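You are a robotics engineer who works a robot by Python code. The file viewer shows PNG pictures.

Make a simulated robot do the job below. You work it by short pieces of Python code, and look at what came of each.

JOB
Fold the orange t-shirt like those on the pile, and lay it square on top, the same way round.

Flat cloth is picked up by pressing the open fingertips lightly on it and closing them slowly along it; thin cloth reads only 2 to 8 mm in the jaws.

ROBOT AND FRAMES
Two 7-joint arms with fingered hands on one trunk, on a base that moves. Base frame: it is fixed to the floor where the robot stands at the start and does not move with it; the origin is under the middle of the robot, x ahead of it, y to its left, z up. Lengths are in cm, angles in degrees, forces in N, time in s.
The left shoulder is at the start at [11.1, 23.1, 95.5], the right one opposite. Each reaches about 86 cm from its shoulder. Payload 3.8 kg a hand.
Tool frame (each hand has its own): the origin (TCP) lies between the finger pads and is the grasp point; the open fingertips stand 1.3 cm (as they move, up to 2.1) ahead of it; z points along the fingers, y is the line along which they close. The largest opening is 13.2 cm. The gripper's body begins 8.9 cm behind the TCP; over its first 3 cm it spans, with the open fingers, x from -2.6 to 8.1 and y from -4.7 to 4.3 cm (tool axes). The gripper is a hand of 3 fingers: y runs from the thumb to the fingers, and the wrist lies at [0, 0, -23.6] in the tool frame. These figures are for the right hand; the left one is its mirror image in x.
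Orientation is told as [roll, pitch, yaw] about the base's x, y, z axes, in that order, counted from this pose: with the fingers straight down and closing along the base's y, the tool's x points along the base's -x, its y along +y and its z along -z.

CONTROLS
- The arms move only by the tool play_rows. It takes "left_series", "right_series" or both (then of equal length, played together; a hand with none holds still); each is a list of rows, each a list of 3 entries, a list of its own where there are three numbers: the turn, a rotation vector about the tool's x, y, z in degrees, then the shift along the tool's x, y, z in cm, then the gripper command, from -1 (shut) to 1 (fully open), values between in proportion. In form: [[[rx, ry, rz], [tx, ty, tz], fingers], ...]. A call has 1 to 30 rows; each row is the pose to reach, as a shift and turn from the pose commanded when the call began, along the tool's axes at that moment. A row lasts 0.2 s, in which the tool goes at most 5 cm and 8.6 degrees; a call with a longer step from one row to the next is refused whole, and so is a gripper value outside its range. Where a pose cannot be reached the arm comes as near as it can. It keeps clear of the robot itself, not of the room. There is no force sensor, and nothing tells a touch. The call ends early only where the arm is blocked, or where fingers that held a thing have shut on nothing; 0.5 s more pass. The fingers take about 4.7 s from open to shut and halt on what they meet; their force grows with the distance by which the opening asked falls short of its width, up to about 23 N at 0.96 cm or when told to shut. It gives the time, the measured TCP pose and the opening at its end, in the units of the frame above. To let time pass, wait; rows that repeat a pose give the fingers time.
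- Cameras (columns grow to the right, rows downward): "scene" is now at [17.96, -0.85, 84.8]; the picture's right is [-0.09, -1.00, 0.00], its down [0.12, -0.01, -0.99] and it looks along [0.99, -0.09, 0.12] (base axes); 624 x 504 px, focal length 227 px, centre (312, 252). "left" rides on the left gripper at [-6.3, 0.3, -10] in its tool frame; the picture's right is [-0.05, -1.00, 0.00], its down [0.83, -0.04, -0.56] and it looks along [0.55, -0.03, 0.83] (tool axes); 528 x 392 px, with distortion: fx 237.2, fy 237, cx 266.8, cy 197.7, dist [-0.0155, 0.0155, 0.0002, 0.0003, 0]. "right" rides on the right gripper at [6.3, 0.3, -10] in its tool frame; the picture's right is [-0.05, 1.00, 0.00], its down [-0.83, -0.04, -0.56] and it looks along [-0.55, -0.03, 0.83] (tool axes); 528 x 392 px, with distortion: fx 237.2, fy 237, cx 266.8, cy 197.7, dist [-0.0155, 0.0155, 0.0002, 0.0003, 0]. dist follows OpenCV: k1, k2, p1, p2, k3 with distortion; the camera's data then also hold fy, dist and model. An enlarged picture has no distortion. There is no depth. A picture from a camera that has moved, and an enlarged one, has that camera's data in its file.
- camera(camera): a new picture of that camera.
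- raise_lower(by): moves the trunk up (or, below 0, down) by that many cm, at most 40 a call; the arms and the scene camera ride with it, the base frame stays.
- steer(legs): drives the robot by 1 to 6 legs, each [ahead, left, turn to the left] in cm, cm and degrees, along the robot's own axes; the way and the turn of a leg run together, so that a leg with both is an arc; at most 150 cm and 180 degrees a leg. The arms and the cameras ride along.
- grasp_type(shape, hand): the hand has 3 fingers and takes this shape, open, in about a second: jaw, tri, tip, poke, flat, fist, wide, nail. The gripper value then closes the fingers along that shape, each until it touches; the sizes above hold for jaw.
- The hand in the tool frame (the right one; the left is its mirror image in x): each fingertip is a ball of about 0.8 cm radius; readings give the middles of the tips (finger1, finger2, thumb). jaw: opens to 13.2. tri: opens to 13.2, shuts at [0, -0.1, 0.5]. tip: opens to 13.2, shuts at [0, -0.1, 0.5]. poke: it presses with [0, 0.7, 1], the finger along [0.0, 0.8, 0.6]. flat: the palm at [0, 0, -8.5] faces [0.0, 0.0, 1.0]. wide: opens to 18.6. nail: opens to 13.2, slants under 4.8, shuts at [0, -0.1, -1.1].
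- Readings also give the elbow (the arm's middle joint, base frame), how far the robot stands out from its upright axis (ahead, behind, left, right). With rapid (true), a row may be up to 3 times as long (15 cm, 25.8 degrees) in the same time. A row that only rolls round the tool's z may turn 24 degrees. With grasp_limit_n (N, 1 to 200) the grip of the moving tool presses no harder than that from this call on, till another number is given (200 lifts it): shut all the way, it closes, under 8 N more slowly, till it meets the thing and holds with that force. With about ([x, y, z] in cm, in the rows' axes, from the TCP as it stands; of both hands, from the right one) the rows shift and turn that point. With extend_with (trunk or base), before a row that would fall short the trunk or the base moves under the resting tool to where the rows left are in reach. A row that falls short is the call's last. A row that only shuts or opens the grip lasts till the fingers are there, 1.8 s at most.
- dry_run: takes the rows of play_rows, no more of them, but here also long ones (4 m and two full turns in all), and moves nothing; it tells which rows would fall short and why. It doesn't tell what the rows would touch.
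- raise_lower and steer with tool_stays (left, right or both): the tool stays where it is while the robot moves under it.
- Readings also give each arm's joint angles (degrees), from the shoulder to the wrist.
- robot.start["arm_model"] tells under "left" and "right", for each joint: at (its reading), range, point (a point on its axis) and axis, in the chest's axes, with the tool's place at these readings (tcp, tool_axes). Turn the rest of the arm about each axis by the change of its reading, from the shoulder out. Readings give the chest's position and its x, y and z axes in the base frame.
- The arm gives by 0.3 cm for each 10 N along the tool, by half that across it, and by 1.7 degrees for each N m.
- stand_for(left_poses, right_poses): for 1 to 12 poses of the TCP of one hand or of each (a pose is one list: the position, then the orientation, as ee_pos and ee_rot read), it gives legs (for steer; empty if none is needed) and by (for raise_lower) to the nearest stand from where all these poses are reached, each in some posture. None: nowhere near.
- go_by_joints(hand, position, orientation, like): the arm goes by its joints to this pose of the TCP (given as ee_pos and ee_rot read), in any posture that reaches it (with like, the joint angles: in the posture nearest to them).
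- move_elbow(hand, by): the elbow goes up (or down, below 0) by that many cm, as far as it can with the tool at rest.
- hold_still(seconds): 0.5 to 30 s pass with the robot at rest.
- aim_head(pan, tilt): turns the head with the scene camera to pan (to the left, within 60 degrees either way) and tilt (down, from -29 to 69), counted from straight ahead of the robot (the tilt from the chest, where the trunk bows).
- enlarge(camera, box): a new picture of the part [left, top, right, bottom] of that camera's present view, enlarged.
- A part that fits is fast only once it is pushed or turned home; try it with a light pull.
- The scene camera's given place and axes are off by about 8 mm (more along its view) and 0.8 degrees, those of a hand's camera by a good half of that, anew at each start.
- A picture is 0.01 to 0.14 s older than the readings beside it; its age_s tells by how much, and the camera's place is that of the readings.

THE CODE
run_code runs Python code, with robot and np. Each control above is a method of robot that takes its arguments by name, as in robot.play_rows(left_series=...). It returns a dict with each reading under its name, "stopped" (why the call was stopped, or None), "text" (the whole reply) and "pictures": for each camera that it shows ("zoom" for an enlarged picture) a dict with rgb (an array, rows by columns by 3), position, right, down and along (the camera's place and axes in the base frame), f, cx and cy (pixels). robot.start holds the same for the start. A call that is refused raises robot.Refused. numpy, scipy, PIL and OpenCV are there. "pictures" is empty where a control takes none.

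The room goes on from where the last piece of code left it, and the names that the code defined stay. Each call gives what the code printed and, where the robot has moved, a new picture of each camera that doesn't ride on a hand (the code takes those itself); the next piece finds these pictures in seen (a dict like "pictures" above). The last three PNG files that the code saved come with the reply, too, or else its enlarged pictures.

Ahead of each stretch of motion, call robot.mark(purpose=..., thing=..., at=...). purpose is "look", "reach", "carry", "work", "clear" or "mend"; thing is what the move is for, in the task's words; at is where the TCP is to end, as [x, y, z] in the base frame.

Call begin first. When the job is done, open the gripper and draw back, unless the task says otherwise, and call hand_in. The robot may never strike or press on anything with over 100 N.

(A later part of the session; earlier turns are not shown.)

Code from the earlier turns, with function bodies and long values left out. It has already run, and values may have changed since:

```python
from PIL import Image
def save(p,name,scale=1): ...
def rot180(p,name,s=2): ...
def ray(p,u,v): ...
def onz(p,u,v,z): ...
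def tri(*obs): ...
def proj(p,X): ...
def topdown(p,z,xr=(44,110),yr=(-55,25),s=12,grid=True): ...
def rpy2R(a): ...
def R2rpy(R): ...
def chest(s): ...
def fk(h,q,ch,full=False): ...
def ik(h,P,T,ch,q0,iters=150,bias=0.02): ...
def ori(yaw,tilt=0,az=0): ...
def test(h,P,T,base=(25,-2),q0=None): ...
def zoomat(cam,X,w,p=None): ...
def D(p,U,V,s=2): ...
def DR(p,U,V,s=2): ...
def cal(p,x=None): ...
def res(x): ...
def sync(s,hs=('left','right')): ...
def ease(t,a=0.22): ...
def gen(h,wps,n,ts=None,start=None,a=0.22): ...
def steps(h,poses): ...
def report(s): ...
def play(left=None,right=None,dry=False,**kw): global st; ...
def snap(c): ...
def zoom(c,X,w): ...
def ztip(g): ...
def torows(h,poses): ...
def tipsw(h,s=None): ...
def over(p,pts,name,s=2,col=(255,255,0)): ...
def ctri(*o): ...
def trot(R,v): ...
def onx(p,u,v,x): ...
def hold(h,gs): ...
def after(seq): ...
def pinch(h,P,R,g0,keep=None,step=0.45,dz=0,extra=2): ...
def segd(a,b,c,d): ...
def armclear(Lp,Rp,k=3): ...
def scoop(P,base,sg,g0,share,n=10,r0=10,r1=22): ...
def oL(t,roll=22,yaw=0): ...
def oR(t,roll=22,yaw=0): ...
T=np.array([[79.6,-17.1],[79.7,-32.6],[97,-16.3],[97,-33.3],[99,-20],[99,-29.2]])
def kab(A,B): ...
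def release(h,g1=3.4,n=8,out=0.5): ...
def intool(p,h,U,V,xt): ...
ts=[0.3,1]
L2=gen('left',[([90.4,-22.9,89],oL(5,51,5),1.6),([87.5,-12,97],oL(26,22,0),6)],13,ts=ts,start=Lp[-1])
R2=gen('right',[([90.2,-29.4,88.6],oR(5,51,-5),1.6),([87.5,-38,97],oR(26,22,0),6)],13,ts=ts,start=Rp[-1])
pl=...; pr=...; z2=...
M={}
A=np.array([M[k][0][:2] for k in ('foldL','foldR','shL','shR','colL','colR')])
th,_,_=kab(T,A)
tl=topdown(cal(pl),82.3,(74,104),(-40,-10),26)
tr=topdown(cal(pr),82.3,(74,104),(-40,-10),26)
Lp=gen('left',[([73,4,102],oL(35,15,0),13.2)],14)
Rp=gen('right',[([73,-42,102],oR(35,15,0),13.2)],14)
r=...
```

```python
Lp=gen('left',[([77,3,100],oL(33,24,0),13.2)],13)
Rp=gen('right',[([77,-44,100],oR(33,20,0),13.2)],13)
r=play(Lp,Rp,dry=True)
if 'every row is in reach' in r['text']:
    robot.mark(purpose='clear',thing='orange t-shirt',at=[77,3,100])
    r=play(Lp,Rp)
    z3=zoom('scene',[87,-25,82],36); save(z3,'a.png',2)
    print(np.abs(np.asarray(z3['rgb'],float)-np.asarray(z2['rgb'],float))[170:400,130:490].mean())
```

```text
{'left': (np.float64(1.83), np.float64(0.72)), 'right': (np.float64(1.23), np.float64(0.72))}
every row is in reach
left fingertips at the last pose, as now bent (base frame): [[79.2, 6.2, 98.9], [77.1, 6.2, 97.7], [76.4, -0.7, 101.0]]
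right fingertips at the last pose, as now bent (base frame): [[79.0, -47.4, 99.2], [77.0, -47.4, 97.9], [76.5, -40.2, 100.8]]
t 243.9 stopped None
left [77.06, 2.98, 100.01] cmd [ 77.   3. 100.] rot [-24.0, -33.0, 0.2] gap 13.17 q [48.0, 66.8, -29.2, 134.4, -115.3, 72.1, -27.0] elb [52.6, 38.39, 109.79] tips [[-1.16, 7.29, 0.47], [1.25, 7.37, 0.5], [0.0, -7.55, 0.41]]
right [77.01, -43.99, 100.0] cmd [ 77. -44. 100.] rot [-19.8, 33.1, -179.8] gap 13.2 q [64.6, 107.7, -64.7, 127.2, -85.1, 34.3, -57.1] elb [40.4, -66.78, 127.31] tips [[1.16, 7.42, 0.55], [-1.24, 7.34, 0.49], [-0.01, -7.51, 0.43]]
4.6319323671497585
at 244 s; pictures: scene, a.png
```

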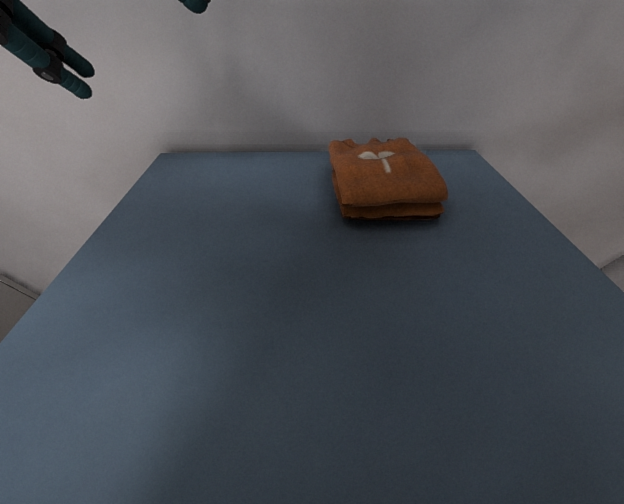

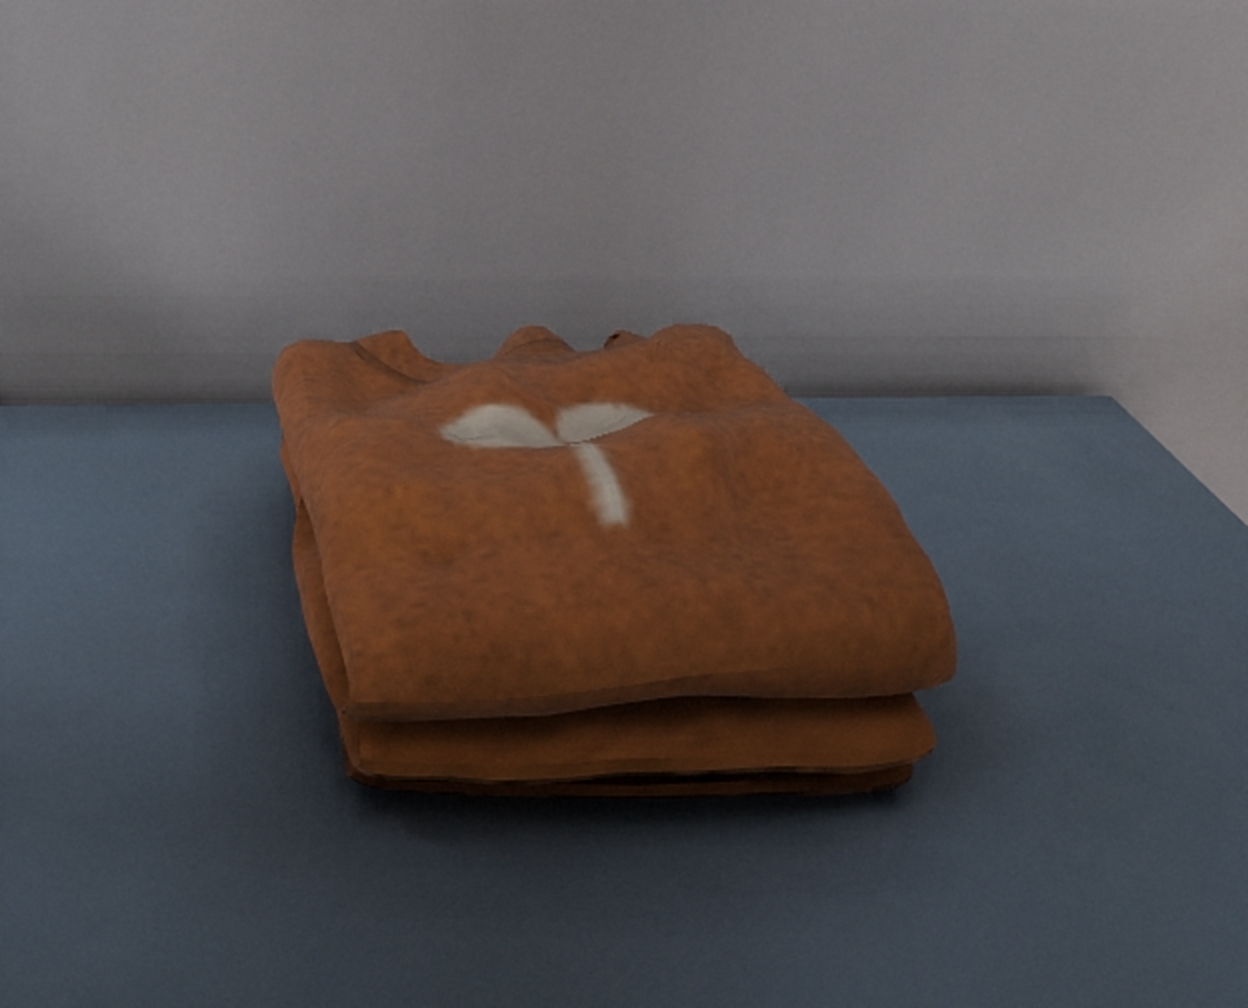

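Request:
hand_in()

```text
Handed in.
```

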